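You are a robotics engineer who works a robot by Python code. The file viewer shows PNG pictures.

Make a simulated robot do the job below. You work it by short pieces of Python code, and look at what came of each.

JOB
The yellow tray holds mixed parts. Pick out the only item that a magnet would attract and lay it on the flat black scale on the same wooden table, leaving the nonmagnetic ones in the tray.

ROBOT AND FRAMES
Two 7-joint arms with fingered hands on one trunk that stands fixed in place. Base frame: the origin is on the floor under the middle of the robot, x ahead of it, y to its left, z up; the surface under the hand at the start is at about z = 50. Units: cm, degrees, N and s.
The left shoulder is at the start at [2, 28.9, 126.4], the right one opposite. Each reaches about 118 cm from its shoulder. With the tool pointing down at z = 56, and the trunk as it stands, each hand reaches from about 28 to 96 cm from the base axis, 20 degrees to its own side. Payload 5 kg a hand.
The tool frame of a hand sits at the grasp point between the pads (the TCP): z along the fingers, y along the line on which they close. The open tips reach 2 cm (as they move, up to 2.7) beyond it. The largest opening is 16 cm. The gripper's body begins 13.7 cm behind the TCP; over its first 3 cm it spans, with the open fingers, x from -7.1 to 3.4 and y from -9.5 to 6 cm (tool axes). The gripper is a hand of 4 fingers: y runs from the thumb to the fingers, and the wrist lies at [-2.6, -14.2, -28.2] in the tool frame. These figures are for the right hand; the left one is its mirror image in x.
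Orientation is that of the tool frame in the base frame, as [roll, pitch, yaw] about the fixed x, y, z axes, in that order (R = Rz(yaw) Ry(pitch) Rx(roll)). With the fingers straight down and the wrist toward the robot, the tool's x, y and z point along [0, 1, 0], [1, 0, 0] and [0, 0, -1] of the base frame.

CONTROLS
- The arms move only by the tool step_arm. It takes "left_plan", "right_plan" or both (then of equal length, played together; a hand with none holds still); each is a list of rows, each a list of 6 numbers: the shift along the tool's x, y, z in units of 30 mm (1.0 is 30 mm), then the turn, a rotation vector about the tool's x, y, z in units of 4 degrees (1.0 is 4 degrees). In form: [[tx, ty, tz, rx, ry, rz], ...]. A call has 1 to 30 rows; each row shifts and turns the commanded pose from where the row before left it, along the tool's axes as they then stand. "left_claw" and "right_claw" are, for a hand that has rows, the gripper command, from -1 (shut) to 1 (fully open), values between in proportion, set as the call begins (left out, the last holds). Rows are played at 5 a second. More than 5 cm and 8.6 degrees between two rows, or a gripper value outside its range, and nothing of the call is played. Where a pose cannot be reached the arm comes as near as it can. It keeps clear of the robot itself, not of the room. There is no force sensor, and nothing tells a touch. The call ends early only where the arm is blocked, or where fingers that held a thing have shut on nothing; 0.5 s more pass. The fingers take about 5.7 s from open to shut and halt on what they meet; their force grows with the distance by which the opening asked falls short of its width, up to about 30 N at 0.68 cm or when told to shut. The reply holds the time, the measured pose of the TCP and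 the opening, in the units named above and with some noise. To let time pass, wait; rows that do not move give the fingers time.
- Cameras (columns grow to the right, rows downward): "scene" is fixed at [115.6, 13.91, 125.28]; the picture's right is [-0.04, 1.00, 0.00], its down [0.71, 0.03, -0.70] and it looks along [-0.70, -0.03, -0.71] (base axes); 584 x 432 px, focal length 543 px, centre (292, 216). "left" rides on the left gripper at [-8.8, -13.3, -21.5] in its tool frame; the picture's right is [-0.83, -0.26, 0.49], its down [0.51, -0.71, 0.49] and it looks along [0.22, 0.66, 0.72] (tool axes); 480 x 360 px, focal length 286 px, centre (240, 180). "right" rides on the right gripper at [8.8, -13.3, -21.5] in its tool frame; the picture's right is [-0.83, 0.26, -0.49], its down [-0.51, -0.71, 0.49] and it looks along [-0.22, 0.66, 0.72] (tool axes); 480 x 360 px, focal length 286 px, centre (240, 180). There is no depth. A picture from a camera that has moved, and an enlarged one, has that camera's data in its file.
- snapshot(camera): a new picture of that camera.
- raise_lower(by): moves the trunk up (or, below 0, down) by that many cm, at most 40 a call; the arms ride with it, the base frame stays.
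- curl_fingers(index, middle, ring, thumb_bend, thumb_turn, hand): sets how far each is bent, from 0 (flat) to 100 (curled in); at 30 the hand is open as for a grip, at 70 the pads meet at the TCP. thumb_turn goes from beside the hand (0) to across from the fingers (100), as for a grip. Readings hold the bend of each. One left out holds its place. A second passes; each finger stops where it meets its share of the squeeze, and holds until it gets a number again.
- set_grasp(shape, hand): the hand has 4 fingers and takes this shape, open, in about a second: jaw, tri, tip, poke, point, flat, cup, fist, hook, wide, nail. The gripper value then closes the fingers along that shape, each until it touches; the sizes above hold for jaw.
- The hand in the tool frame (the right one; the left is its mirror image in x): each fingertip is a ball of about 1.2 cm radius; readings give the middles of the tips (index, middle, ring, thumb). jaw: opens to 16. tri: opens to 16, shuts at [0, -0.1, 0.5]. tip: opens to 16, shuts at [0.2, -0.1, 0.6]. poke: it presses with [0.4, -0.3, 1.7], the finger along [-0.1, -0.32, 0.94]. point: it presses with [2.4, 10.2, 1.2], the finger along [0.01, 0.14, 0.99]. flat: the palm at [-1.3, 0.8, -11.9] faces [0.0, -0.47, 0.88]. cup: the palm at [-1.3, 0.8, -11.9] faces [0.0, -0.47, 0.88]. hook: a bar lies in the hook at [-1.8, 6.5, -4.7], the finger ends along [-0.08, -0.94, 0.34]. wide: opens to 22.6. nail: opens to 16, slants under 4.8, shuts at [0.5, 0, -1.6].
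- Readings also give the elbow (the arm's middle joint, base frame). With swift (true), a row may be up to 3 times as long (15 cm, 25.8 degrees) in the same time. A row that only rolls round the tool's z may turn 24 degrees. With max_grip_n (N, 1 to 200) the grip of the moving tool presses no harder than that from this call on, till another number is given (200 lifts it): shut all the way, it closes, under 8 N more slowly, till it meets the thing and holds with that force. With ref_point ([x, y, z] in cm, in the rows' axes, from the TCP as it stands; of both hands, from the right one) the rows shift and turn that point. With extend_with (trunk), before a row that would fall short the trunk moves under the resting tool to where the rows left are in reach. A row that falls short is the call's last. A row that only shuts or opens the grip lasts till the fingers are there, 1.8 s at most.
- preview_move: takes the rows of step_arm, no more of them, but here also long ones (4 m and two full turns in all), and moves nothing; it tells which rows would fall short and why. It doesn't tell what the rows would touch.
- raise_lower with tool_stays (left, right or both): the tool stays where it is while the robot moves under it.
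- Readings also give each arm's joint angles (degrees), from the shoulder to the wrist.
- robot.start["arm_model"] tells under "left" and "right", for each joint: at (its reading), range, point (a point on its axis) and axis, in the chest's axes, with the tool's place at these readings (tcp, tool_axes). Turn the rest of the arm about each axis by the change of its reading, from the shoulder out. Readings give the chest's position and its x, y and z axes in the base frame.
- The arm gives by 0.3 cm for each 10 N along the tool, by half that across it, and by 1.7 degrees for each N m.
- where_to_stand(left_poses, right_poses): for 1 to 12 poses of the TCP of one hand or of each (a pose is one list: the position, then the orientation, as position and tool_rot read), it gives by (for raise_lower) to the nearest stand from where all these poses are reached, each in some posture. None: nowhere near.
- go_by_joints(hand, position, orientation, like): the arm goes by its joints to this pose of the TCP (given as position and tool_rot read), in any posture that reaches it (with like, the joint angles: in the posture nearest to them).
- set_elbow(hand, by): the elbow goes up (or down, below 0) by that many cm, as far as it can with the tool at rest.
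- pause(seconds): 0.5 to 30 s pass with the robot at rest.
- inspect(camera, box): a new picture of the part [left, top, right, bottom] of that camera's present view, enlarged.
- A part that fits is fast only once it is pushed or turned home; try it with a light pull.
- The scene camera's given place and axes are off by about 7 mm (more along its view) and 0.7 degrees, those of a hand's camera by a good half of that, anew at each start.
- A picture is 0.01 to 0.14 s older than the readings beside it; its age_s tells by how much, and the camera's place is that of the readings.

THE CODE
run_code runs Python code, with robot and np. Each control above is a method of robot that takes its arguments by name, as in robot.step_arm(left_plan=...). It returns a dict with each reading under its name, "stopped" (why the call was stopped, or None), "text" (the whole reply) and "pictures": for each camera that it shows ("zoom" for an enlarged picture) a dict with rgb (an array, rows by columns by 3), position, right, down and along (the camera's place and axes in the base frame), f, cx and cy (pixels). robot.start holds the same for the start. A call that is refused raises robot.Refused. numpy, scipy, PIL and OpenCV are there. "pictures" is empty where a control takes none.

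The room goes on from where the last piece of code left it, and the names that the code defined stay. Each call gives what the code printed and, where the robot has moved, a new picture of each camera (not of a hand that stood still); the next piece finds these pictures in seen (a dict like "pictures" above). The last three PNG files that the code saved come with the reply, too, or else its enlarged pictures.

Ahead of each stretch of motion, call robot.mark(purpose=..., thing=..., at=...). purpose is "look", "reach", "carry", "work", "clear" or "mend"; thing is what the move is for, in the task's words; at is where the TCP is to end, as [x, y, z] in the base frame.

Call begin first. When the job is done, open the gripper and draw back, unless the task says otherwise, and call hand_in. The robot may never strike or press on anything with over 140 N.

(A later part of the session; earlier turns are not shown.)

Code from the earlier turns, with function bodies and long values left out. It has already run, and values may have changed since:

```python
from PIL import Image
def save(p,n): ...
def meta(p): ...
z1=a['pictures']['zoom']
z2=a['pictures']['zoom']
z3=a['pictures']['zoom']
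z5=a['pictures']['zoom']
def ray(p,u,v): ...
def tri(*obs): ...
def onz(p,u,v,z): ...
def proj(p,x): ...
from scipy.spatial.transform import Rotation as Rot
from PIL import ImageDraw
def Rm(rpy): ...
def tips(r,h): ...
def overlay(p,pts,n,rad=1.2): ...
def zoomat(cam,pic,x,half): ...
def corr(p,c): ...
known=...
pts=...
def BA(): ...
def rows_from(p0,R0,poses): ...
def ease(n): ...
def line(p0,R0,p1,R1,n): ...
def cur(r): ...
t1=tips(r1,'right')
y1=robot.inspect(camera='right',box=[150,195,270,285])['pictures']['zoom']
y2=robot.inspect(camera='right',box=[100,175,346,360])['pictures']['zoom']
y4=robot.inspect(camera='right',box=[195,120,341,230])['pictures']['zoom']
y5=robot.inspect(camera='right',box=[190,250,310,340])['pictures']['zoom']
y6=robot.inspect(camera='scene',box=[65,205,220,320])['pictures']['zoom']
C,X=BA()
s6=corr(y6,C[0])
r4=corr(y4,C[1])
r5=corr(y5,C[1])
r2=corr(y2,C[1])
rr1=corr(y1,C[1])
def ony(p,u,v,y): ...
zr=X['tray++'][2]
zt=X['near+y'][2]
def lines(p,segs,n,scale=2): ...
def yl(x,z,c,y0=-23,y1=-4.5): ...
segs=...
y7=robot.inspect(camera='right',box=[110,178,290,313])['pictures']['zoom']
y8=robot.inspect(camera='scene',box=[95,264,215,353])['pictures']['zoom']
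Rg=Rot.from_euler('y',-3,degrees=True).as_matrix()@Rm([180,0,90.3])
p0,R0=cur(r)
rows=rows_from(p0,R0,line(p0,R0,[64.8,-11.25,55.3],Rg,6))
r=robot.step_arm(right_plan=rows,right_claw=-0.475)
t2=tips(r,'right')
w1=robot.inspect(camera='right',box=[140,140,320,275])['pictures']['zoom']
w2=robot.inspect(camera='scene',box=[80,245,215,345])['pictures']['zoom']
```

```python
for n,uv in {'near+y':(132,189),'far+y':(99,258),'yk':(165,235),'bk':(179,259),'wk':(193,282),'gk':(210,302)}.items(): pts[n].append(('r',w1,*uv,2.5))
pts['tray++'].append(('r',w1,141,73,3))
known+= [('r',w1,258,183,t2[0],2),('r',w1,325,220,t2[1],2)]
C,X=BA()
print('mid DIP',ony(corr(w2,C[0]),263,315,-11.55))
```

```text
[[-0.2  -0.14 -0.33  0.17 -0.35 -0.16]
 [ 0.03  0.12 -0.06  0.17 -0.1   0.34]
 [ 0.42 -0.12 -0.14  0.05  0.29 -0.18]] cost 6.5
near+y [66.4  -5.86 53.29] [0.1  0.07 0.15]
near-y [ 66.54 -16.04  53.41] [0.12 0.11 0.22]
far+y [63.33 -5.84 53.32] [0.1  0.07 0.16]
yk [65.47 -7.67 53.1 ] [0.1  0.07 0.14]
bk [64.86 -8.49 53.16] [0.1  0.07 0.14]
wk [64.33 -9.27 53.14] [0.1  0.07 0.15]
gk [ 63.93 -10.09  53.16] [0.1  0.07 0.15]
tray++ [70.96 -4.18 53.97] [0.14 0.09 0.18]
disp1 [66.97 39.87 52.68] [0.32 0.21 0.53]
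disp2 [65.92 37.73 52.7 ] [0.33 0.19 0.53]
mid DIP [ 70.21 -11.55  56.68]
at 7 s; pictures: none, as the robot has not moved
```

```python
p0,R0=cur(r)
rows=rows_from(p0,R0,line(p0,R0,[64.77,-11.32,53.0],R0,4))
r=robot.step_arm(right_plan=rows);print(r['stopped'],r['right_position'],r['right_tool_rot'],r['right_width'],r['right_bend'],r['right_fingertips'])
print(tips(r,'right').round(2))
if r['stopped'] is None and tips(r,'right')[[0,1,3],2].max()<52.8:
    r=robot.step_arm(right_plan=[[0]*6]*2,right_claw=-1,max_grip_n=20);print(r['text'])
    t3=tips(r,'right');print(t3.round(2))
w3=robot.inspect(camera='right',box=[140,140,320,275])['pictures']['zoom']
w4=robot.inspect(camera='scene',box=[80,245,215,345])['pictures']['zoom']
save(w3,'a.png');save(w4,'b.png')
```

```text
None [64.86, -11.19, 53.07] [176.2, 0.0, 90.1] 4.01 [59.0, 61.0, 95.0, 60.0, 100.0] [[1.46, 3.32, 0.66], [-1.37, 3.13, 0.5], [-4.49, -1.06, -8.7], [0.05, -3.35, 0.31]]
[[ 68.21  -9.72  52.63]
 [ 68.02 -12.55  52.78]
 [ 63.23 -15.68  61.68]
 [ 61.54 -11.15  52.54]]
time_s: 9.6
left_position: [73.08, 39.47, 74.73]
left_tool_rot: [-179.9, 0.0, 90.2]
left_width: 15.96
left_shape: jaw
left_bend: [30.0, 30.0, 30.0, 30.0, 97.0]
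left_fingertips: [[-1.09, 9.14, 0.51], [1.96, 9.22, 0.59], [4.81, 9.29, 0.0], [0.02, -9.29, 0.3]]
left_joint angles: [115.7, 16.2, -1.5, 97.6, -14.4, 19.4, -2.0]
left_elbow: [42.14, 41.46, 142.04]
right_position: [64.72, -11.34, 52.81]
right_tool_rot: [176.5, -0.1, 90.0]
right_width: 3.03
right_shape: tri
right_bend: [62.0, 62.0, 100.0, 63.0, 100.0]
right_fingertips: [[1.59, 2.87, 0.62], [-1.62, 2.92, 0.64], [-4.49, -0.88, -10.02], [-0.1, -2.79, 0.51]]
right_joint angles: [88.0, -9.7, 8.4, 88.1, 18.4, 43.0, -12.3]
right_elbow: [45.66, -21.06, 121.5]
right joints allow a turn about the tool's z of: [120.0, -50.0]
trunk travel left (down, up): [-26.6, 42.4]
chest position: [1.2, 0.21, 126.35]
chest axes: [[1.0, 0.0, -0.0085], [0.0, 1.0, -0.0019], [0.0085, 0.0019, 1.0]]
[[ 67.62  -9.75  52.37]
 [ 67.67 -12.96  52.35]
 [ 63.23 -15.85  62.75]
 [ 61.97 -11.44  52.13]]
at 10 s; pictures: scene, right, a.png, b.png
```

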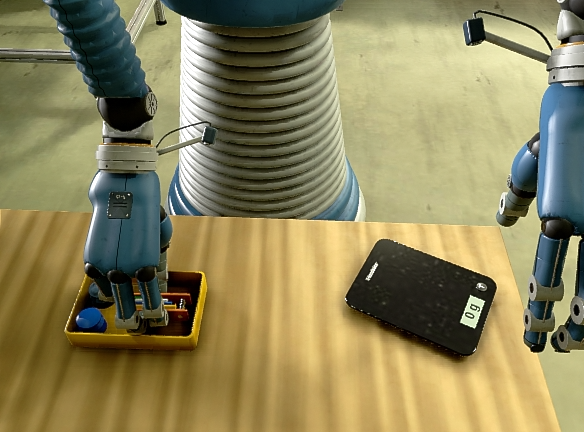

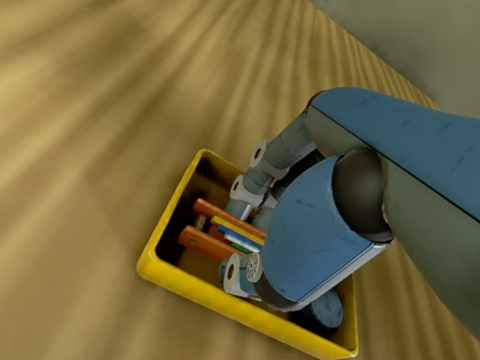

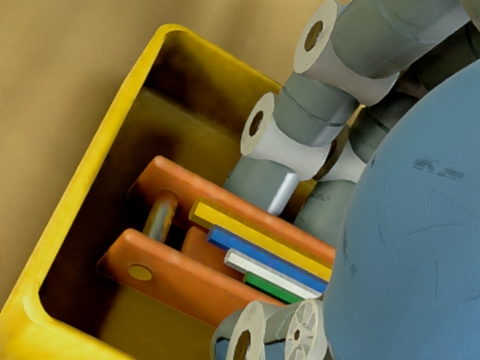

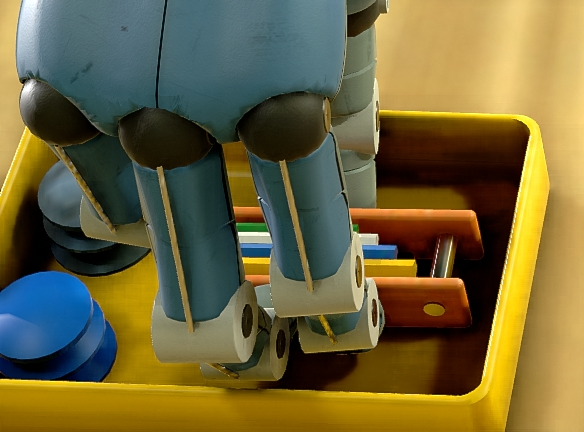

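```python
robot.mark(purpose='carry',thing='steel hex key set to the black scale',at=[59.7,31.3,55.2])
rg=r
p0,R0=cur(r)
rows=rows_from(p0,R0,line(p0,R0,p0+[0,0,7],R0,7))
r=robot.step_arm(right_plan=rows);print(r['stopped'],r['right_position'],r['right_tool_rot'],r['right_width'],r['right_bend'],r['right_fingertips'])
w5=robot.inspect(camera='right',box=[140,140,320,275])['pictures']['zoom']
w6=robot.inspect(camera='scene',box=[55,230,225,356])['pictures']['zoom']
save(w5,'a.png');save(w6,'b.png')
```

```text
None [64.7, -11.19, 59.82] [176.5, -0.1, 90.0] 3.03 [62.0, 62.0, 100.0, 63.0, 100.0] [[1.46, 2.77, 0.63], [-1.62, 2.92, 0.64], [-4.43, -0.81, -10.31], [-0.1, -2.79, 0.51]]
at 11 s; pictures: scene, right, a.png, b.png
```

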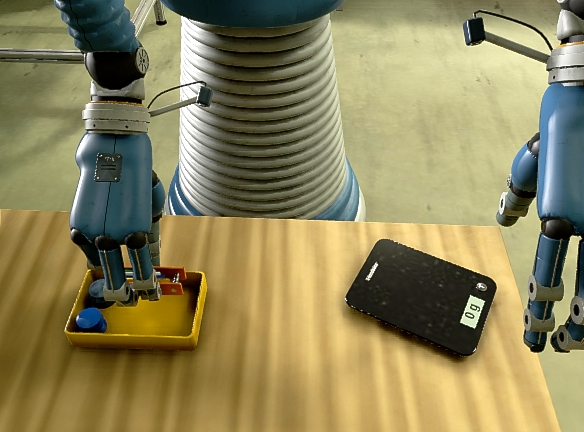

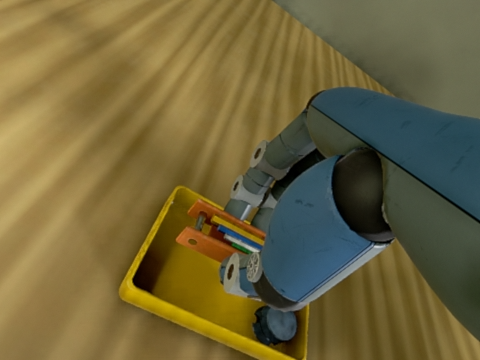

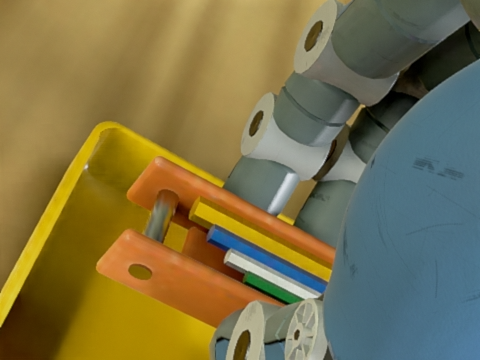

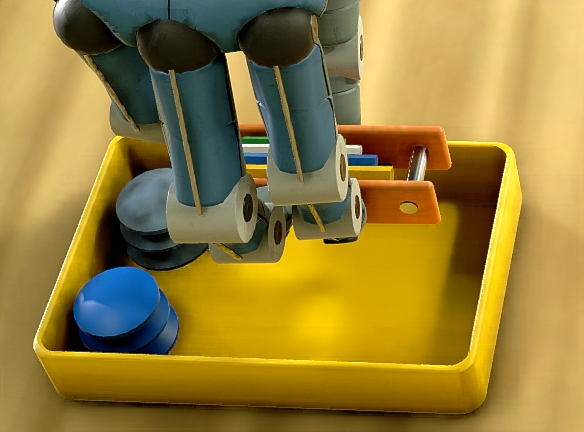

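```python
w7=robot.inspect(camera='right',box=[235,295,315,355])['pictures']['zoom'];save(w7,'a.png')
p0,R0=cur(r)
Rp=Rot.from_euler('z',25,degrees=True).as_matrix()@R0
P=np.array([59.8,31.2,58.5])
N=18
rowsR=rows_from(p0,R0,line(p0,R0,P,Rp,N))
pl=np.array(r['left_position']);Rl=Rm(r['left_tool_rot'])
rowsL=rows_from(pl,Rl,line(pl,Rl,pl+[0,13,3],Rl,10))+[[0]*6]*(N-10)
ex=rows_from(P,Rp,[(P-[0,0,3.8],Rp),(P+[0,0,4],Rp),([62,14,72],Rp)])
pv=robot.preview_move(right_plan=rowsR+ex,left_plan=rowsL+[[0]*6]*3);print(pv['text'])
print(np.abs(np.array(rowsR)).max(0))
```

```text
every row is in reach
left fingertips at the last pose, as now bent (base frame): [[82.1, 51.3, 77.5], [82.2, 54.3, 77.4], [82.3, 57.2, 78.0], [63.7, 52.4, 77.7]]
right fingertips at the last pose, as now bent (base frame): [[63.8, 16.4, 71.7], [65.3, 13.7, 71.7], [62.6, 9.1, 82.3], [59.5, 12.6, 71.5]]
[1.17775872e+00 2.07964126e-01 4.72878471e-02 9.05284346e-04
 3.16652179e-02 5.17721736e-01]
at 11 s; pictures: scene, a.png
```

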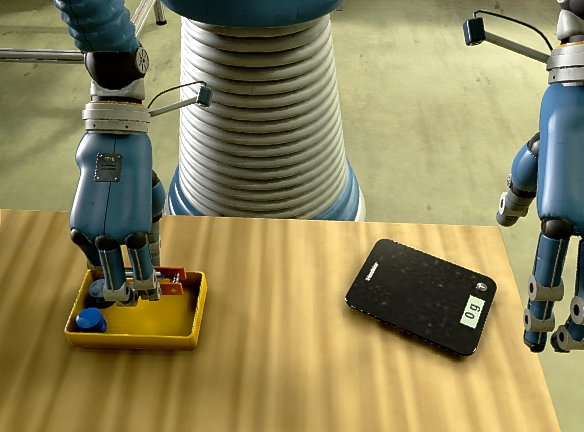

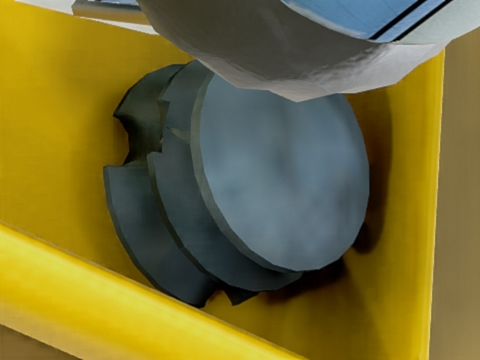

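```python
l1=robot.snapshot(camera='left')['pictures']['left']
Image.fromarray(l1['rgb'].astype('uint8')).resize((1200,900),Image.BICUBIC).save('a.png')
l2=robot.inspect(camera='left',box=[0,0,160,120])['pictures']['zoom'];save(l2,'b.png')
l3=robot.inspect(camera='left',box=[0,210,200,360])['pictures']['zoom'];save(l3,'c.png')
for z in [0,20,50,75]: print(z,onz(l1,140,280,z),onz(l1,10,352,z),onz(l1,75,83,z),onz(l1,27,12,z))
```

```text
0 [125.28 120.95   0.  ] [125.98 211.6    0.  ] [415.58 210.22   0.  ] [1580.34  682.83    0.  ]
20 [111.68 102.17  20.  ] [112.23 173.97  20.  ] [341.61 172.89  20.  ] [1264.17  547.22   20.  ]
50 [91.28 74.01 50.  ] [ 91.61 117.54  50.  ] [230.66 116.88  50.  ] [789.91 343.8   50.  ]
75 [74.27 50.55 75.  ] [74.43 70.51 75.  ] [138.2   70.21  75.  ] [394.7  174.28  75.  ]
at 11 s; pictures: a.png, b.png, c.png
```

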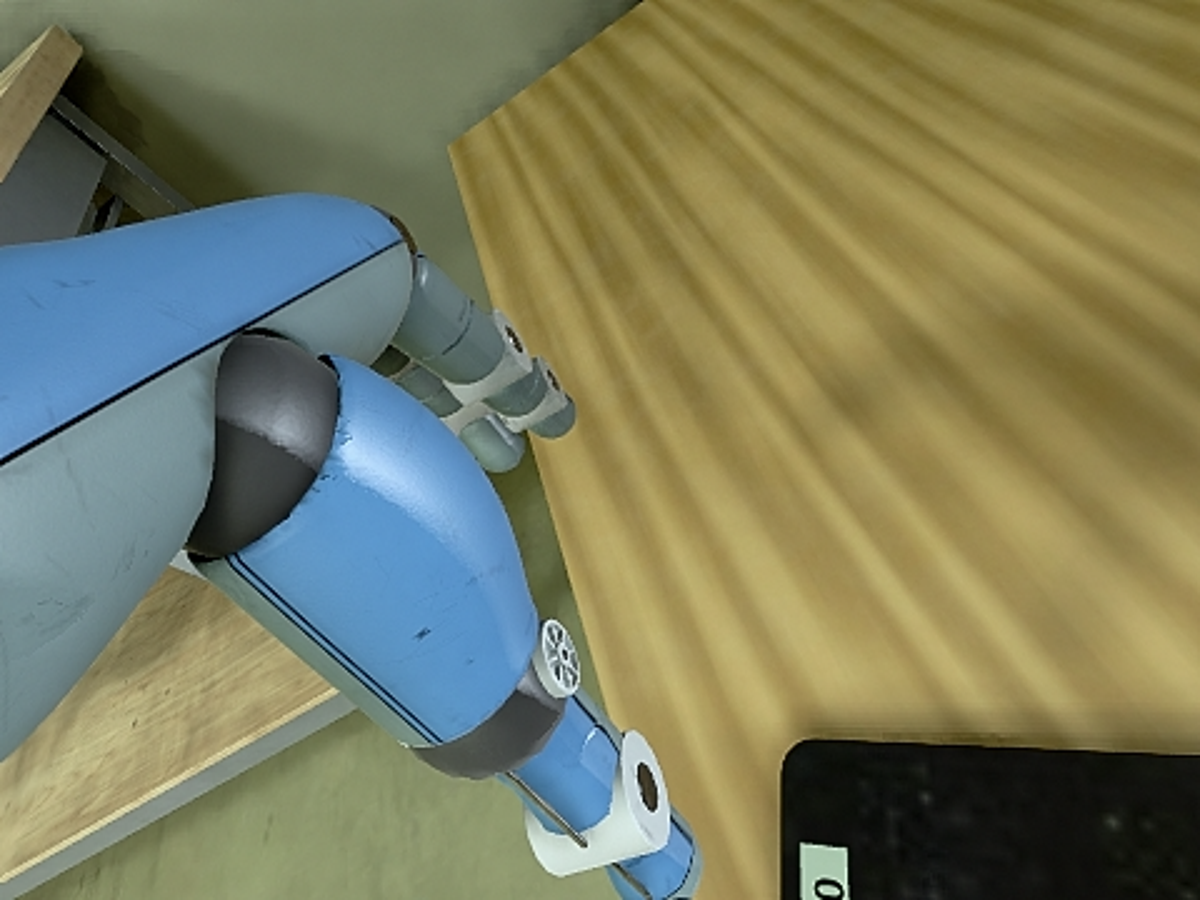

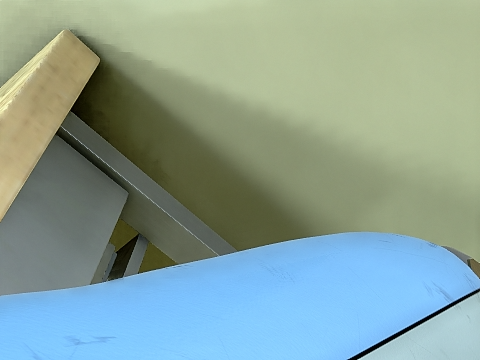

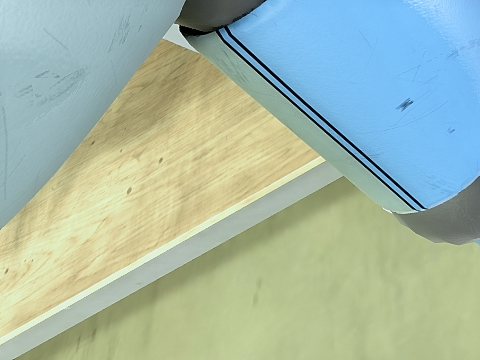

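```python
rowsL=rows_from(pl,Rl,line(pl,Rl,pl+[0,11,2],Rl,10))+[[0]*6]*(N-10)
r=robot.step_arm(right_plan=rowsR,left_plan=rowsL);print(r['text'])
v1=robot.inspect(camera='right',box=[140,140,320,275])['pictures']['zoom']
v2=robot.inspect(camera='scene',box=[335,230,510,365])['pictures']['zoom']
v3=robot.inspect(camera='right',box=[60,160,327,360])['pictures']['zoom']
save(v1,'a.png');save(v2,'b.png');save(v3,'c.png')
```

```text
time_s: 16.3
left_position: [73.07, 50.38, 76.98]
left_tool_rot: [-179.9, 0.0, 90.2]
left_width: 15.97
left_shape: jaw
left_bend: [30.0, 30.0, 30.0, 30.0, 97.0]
left_fingertips: [[-1.09, 9.14, 0.51], [1.96, 9.22, 0.59], [4.81, 9.29, 0.0], [0.02, -9.29, 0.3]]
left_joint angles: [118.8, 30.2, -0.8, 93.2, -25.1, 11.9, -5.3]
left_elbow: [37.58, 51.4, 141.93]
right_position: [59.57, 31.06, 58.74]
right_tool_rot: [176.5, -0.3, 115.4]
right_width: 2.99
right_shape: tri
right_bend: [62.0, 62.0, 100.0, 63.0, 100.0]
right_fingertips: [[1.55, 2.84, 0.71], [-1.62, 2.92, 0.64], [-4.62, -0.67, -10.38], [-0.03, -2.75, 0.49]]
right_joint angles: [69.2, -17.8, 55.0, 61.1, 32.7, 46.8, -84.8]
right_elbow: [40.23, -12.65, 109.75]
left joints allow a turn about the tool's z of: [100.0, -150.0]
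right joints allow a turn about the tool's z of: [30.0, -40.0]
trunk travel left (down, up): [-26.6, 42.4]
chest position: [1.13, 0.6, 126.39]
chest axes: [[1.0, 0.0, -0.008], [0.0, 1.0, -0.0046], [0.008, 0.0046, 1.0]]
at 16 s; pictures: scene, right, left, a.png, b.png, c.png
```

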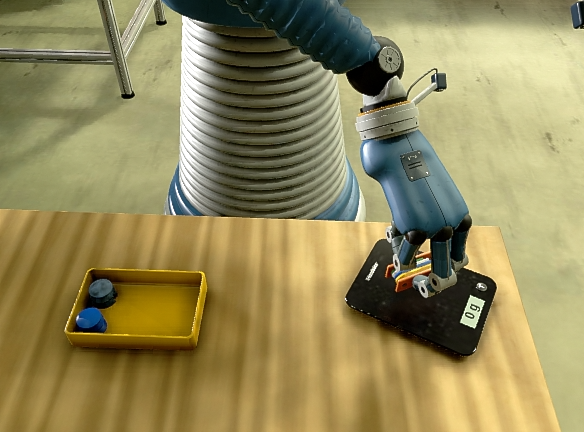

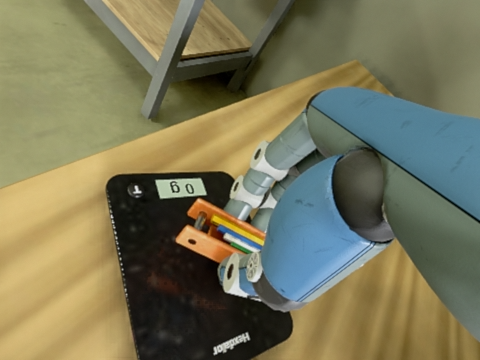

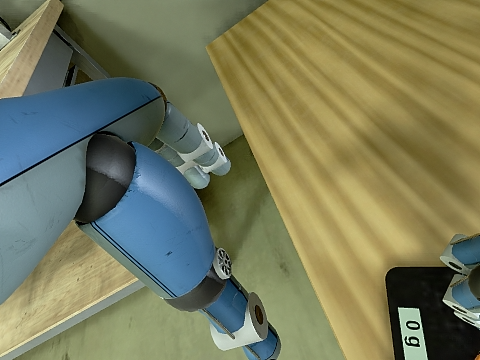

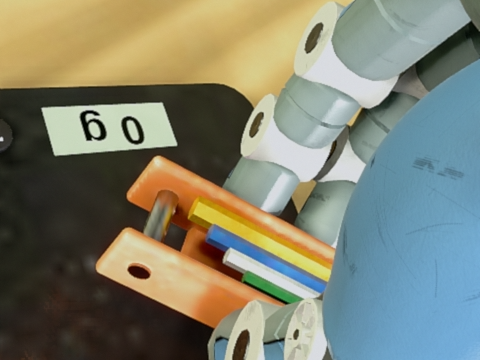

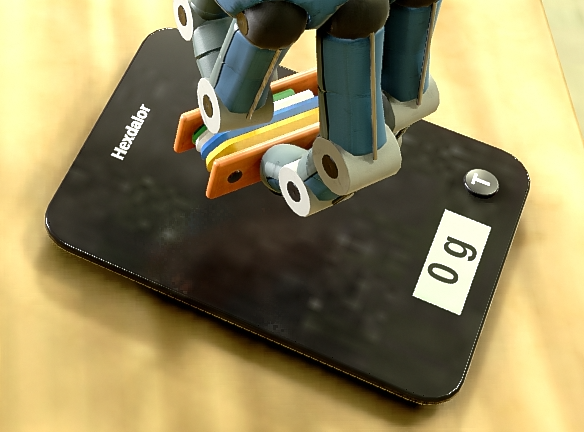

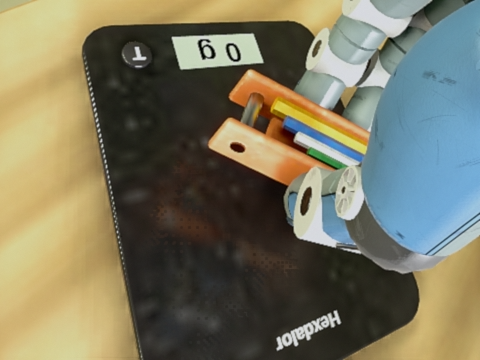

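```python
pts['disp1'].append(('r',v1,162,102,2));pts['disp2'].append(('r',v1,178,145,2))
pts['disp3']=[('s',z5,446,208,1.5),('r',v1,54,155,2)];pts['disp4']=[('s',z5,491,226,1.5),('r',v1,41,107,2)]
pts['logo']=[('s',z5,131,132,3),('r',v3,309,331,3)]
C,X=BA()
# underside of the held key set: near plate, +y bottom corner, seen after the lift
print('held bottom corner',tri((corr(w6,C[0]),438,222),(corr(w5,C[1]),129,198)),'top',tri((corr(w6,C[0]),430,183),(corr(w5,C[1]),158,160)),'tcp z 59.82')
print('held top far',tri((corr(w6,C[0]),443,129),(corr(w5,C[1]),130,233)))
print('in tray bottom',tri((corr(z2,C[0]),478,309),(corr(w1,C[1]),106,221)))
```

```text
[[-0.36 -0.23 -0.44  0.11 -0.23 -0.16]
 [ 0.01  0.12 -0.05  0.15 -0.06  0.35]
 [ 0.4   0.13 -0.37 -0.17  0.31 -0.13]] cost 8.1
near+y [66.41 -5.86 53.26] [0.1  0.07 0.15]
near-y [ 66.55 -16.04  53.37] [0.12 0.11 0.22]
far+y [63.35 -5.85 53.29] [0.1  0.07 0.16]
yk [65.48 -7.68 53.07] [0.1  0.07 0.14]
bk [64.87 -8.5  53.13] [0.1  0.07 0.14]
wk [64.34 -9.28 53.11] [0.1  0.07 0.14]
gk [ 63.94 -10.1   53.13] [0.1  0.07 0.15]
tray++ [70.97 -4.19 53.94] [0.14 0.09 0.18]
disp1 [66.6  40.19 52.03] [0.11 0.08 0.14]
disp2 [65.55 38.01 52.06] [0.11 0.07 0.14]
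disp3 [60.09 40.61 52.08] [0.12 0.09 0.16]
disp4 [61.13 42.74 52.09] [0.12 0.09 0.16]
logo [55.79 24.55 52.05] [0.16 0.12 0.24]
held bottom corner (array([66.22, -5.86, 57.44]), [0.01, 0.01]) top (array([66.19, -5.81, 60.26]), [0.0, 0.0]) tcp z 59.82
held top far (array([63.12, -5.88, 60.27]), [0.07, 0.07])
in tray bottom (array([66.53, -5.84, 50.5 ]), [0.04, 0.04])
at 16 s; pictures: none, as the robot has not moved
```

```python
robot.mark(purpose='carry',thing='steel hex key set onto the black scale',at=[59.5,31.3,54.5])
p0,R0=cur(r)
rows=rows_from(p0,R0,line(p0,R0,[59.5,31.3,54.5],Rm([176.5,-0.1,115.4]),7))
pv=robot.preview_move(right_plan=rows);print(pv['text'])
if 'every row' in pv['text']:
    r=robot.step_arm(right_plan=rows);print(r['stopped'],r['right_position'],r['right_tool_rot'],r['right_width'],r['right_bend'],r['right_fingertips'])
v1=robot.inspect(camera='right',box=[140,140,320,275])['pictures']['zoom']
v2=robot.inspect(camera='scene',box=[335,230,510,365])['pictures']['zoom']
save(v1,'a.png');save(v2,'b.png')
```

```text
every row is in reach
right fingertips at the last pose, as now bent (base frame): [[61.5, 33.9, 53.9], [62.9, 31.1, 54.0], [60.3, 26.6, 64.8], [57.1, 30.1, 53.8]]
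None [59.67, 31.42, 54.37] [176.6, 0.0, 115.4] 3.11 [62.0, 62.0, 100.0, 63.0, 100.0] [[1.49, 2.8, 0.66], [-1.49, 2.8, 0.47], [-4.62, -0.67, -10.38], [-0.03, -2.75, 0.49]]
at 18 s; pictures: scene, right, a.png, b.png
```

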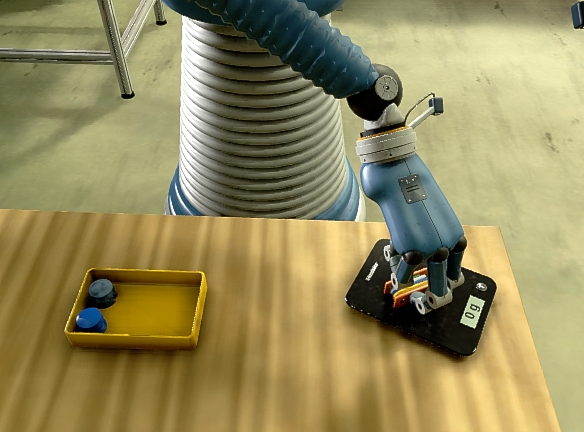

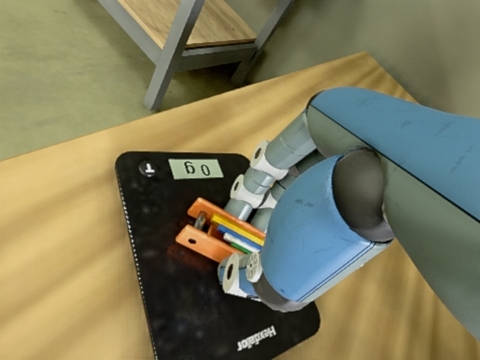

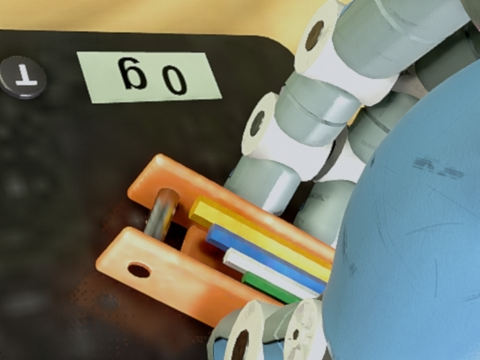

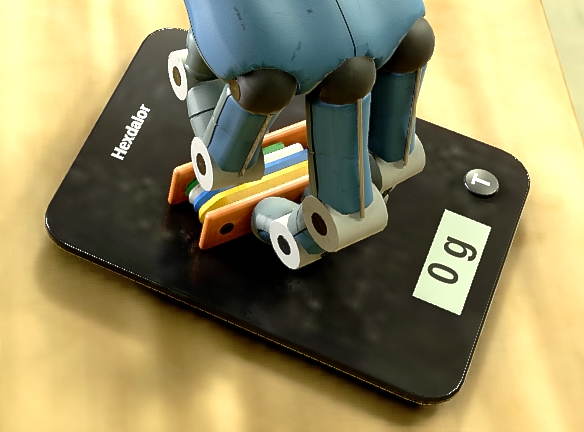

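```python
v4=robot.inspect(camera='scene',box=[372,275,440,325])['pictures']['zoom']
v5=robot.inspect(camera='right',box=[160,205,245,269])['pictures']['zoom']
def gam(p,n,g=0.6): Image.fromarray((255*(p['rgb']/255.)**g).astype('uint8')).resize((p['rgb'].shape[1]*2,p['rgb'].shape[0]*2),Image.BICUBIC).save(n)
gam(v4,'a.png');gam(v5,'b.png')
for n,uv in {'disp1':(204,53),'disp2':(222,98),'disp3':(91,103),'disp4':(76,52)}.items(): print(n,proj(corr(v1,C[1]),X[n]).round(1),uv)
```

```text
disp1 [203.2  49.9] (204, 53)
disp2 [221.1  95.1] (222, 98)
disp3 [90.7 99.4] (91, 103)
disp4 [75.7 49. ] (76, 52)
at 18 s; pictures: a.png, b.png
```

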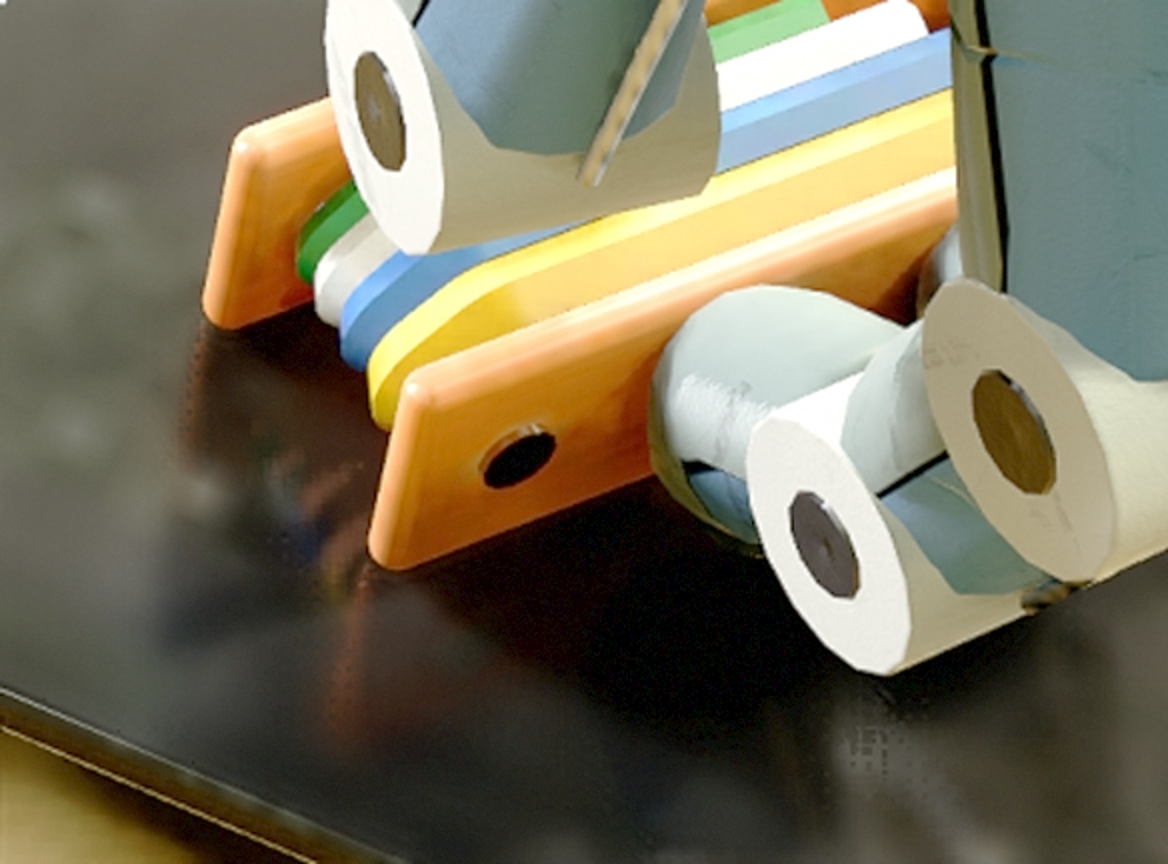

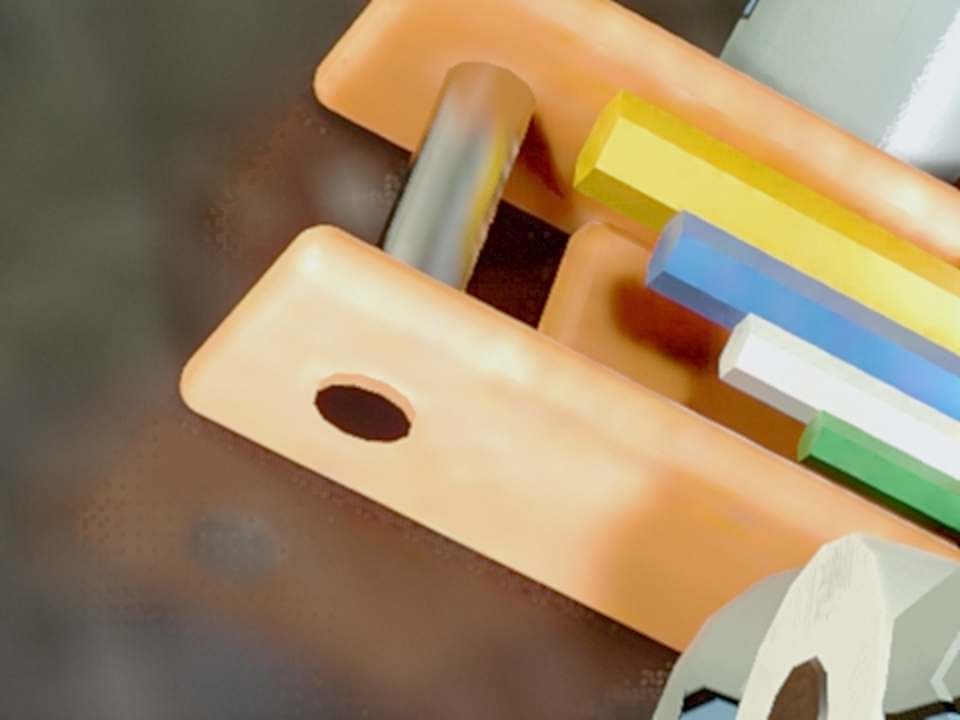

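```python
E=np.array([64,8,73.])
robot.mark(purpose='clear',thing='steel hex key set on the black scale',at=[float(x) for x in E])
r=robot.step_arm(right_plan=[[0]*6],right_claw=-0.2);print(r['stopped'],r['right_position'],r['right_width'],r['right_fingertips'])
if r['right_width']>5:
    p0,R0=cur(r);Re=Rm([180,0,100])
    c1=p0+[0,0,10];c2=p0+[0,-2,18]
    w=Rot.from_matrix(R0.T@Re).as_rotvec()
    poses=[((1-s)**3*p0+3*(1-s)**2*s*c1+3*(1-s)*s*s*c2+s**3*E,R0@Rot.from_rotvec(w*s**3).as_matrix()) for s in ease(17)]
    rows=rows_from(p0,R0,poses);print(np.linalg.norm(np.array(rows)[:,:3],axis=1).max()*3)
    pv=robot.preview_move(right_plan=rows);print(pv['text'])
    if 'every row' in pv['text']:
        r=robot.step_arm(right_plan=rows,right_claw=1);print(r['stopped'],r['right_position'],r['right_width'])
f1=robot.inspect(camera='scene',box=[335,230,510,365])['pictures']['zoom'];save(f1,'a.png')
f2=robot.inspect(camera='scene',box=[55,245,225,365])['pictures']['zoom'];save(f2,'b.png')
```

```text
None [59.68, 31.41, 54.41] 6.32 [[1.47, 4.42, 0.61], [-1.52, 4.45, 0.64], [-4.43, -1.1, -8.76], [-0.07, -4.56, 0.47]]
3.2413385371659484
every row is in reach
right fingertips at the last pose, as now bent (base frame): [[67.9, 10.1, 72.4], [68.4, 7.2, 72.4], [63.5, 3.4, 81.7], [59.3, 7.0, 72.5]]
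None [63.92, 7.96, 72.97] 15.13
at 25 s; pictures: scene, right, a.png, b.png
```

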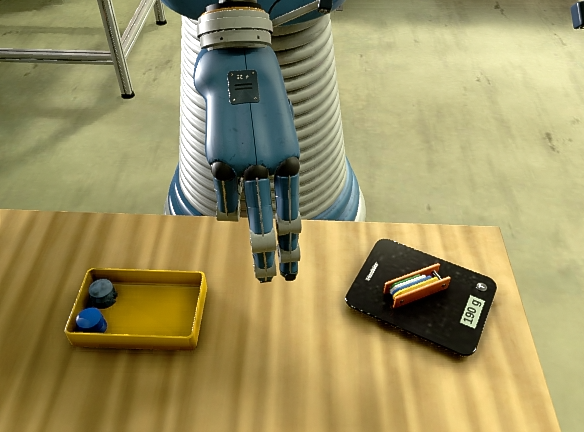

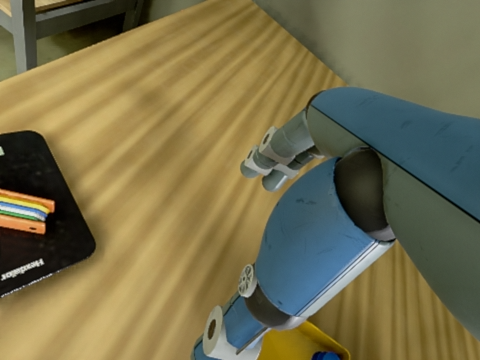

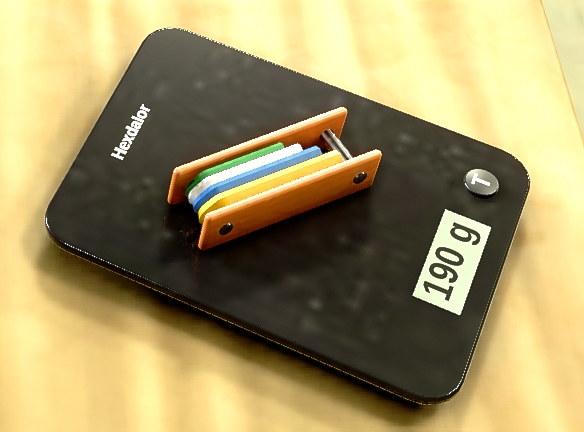

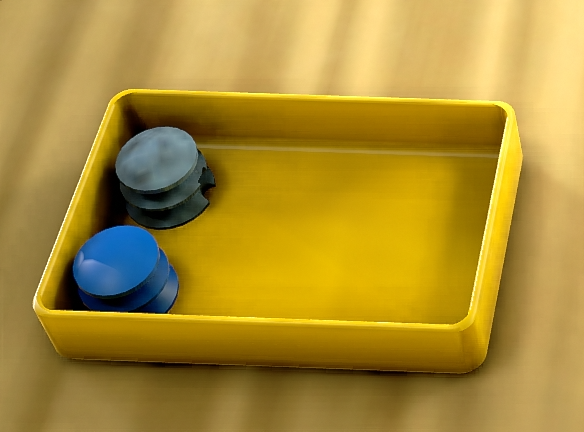

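Request:
hand_in()

```text
Handed in.
```

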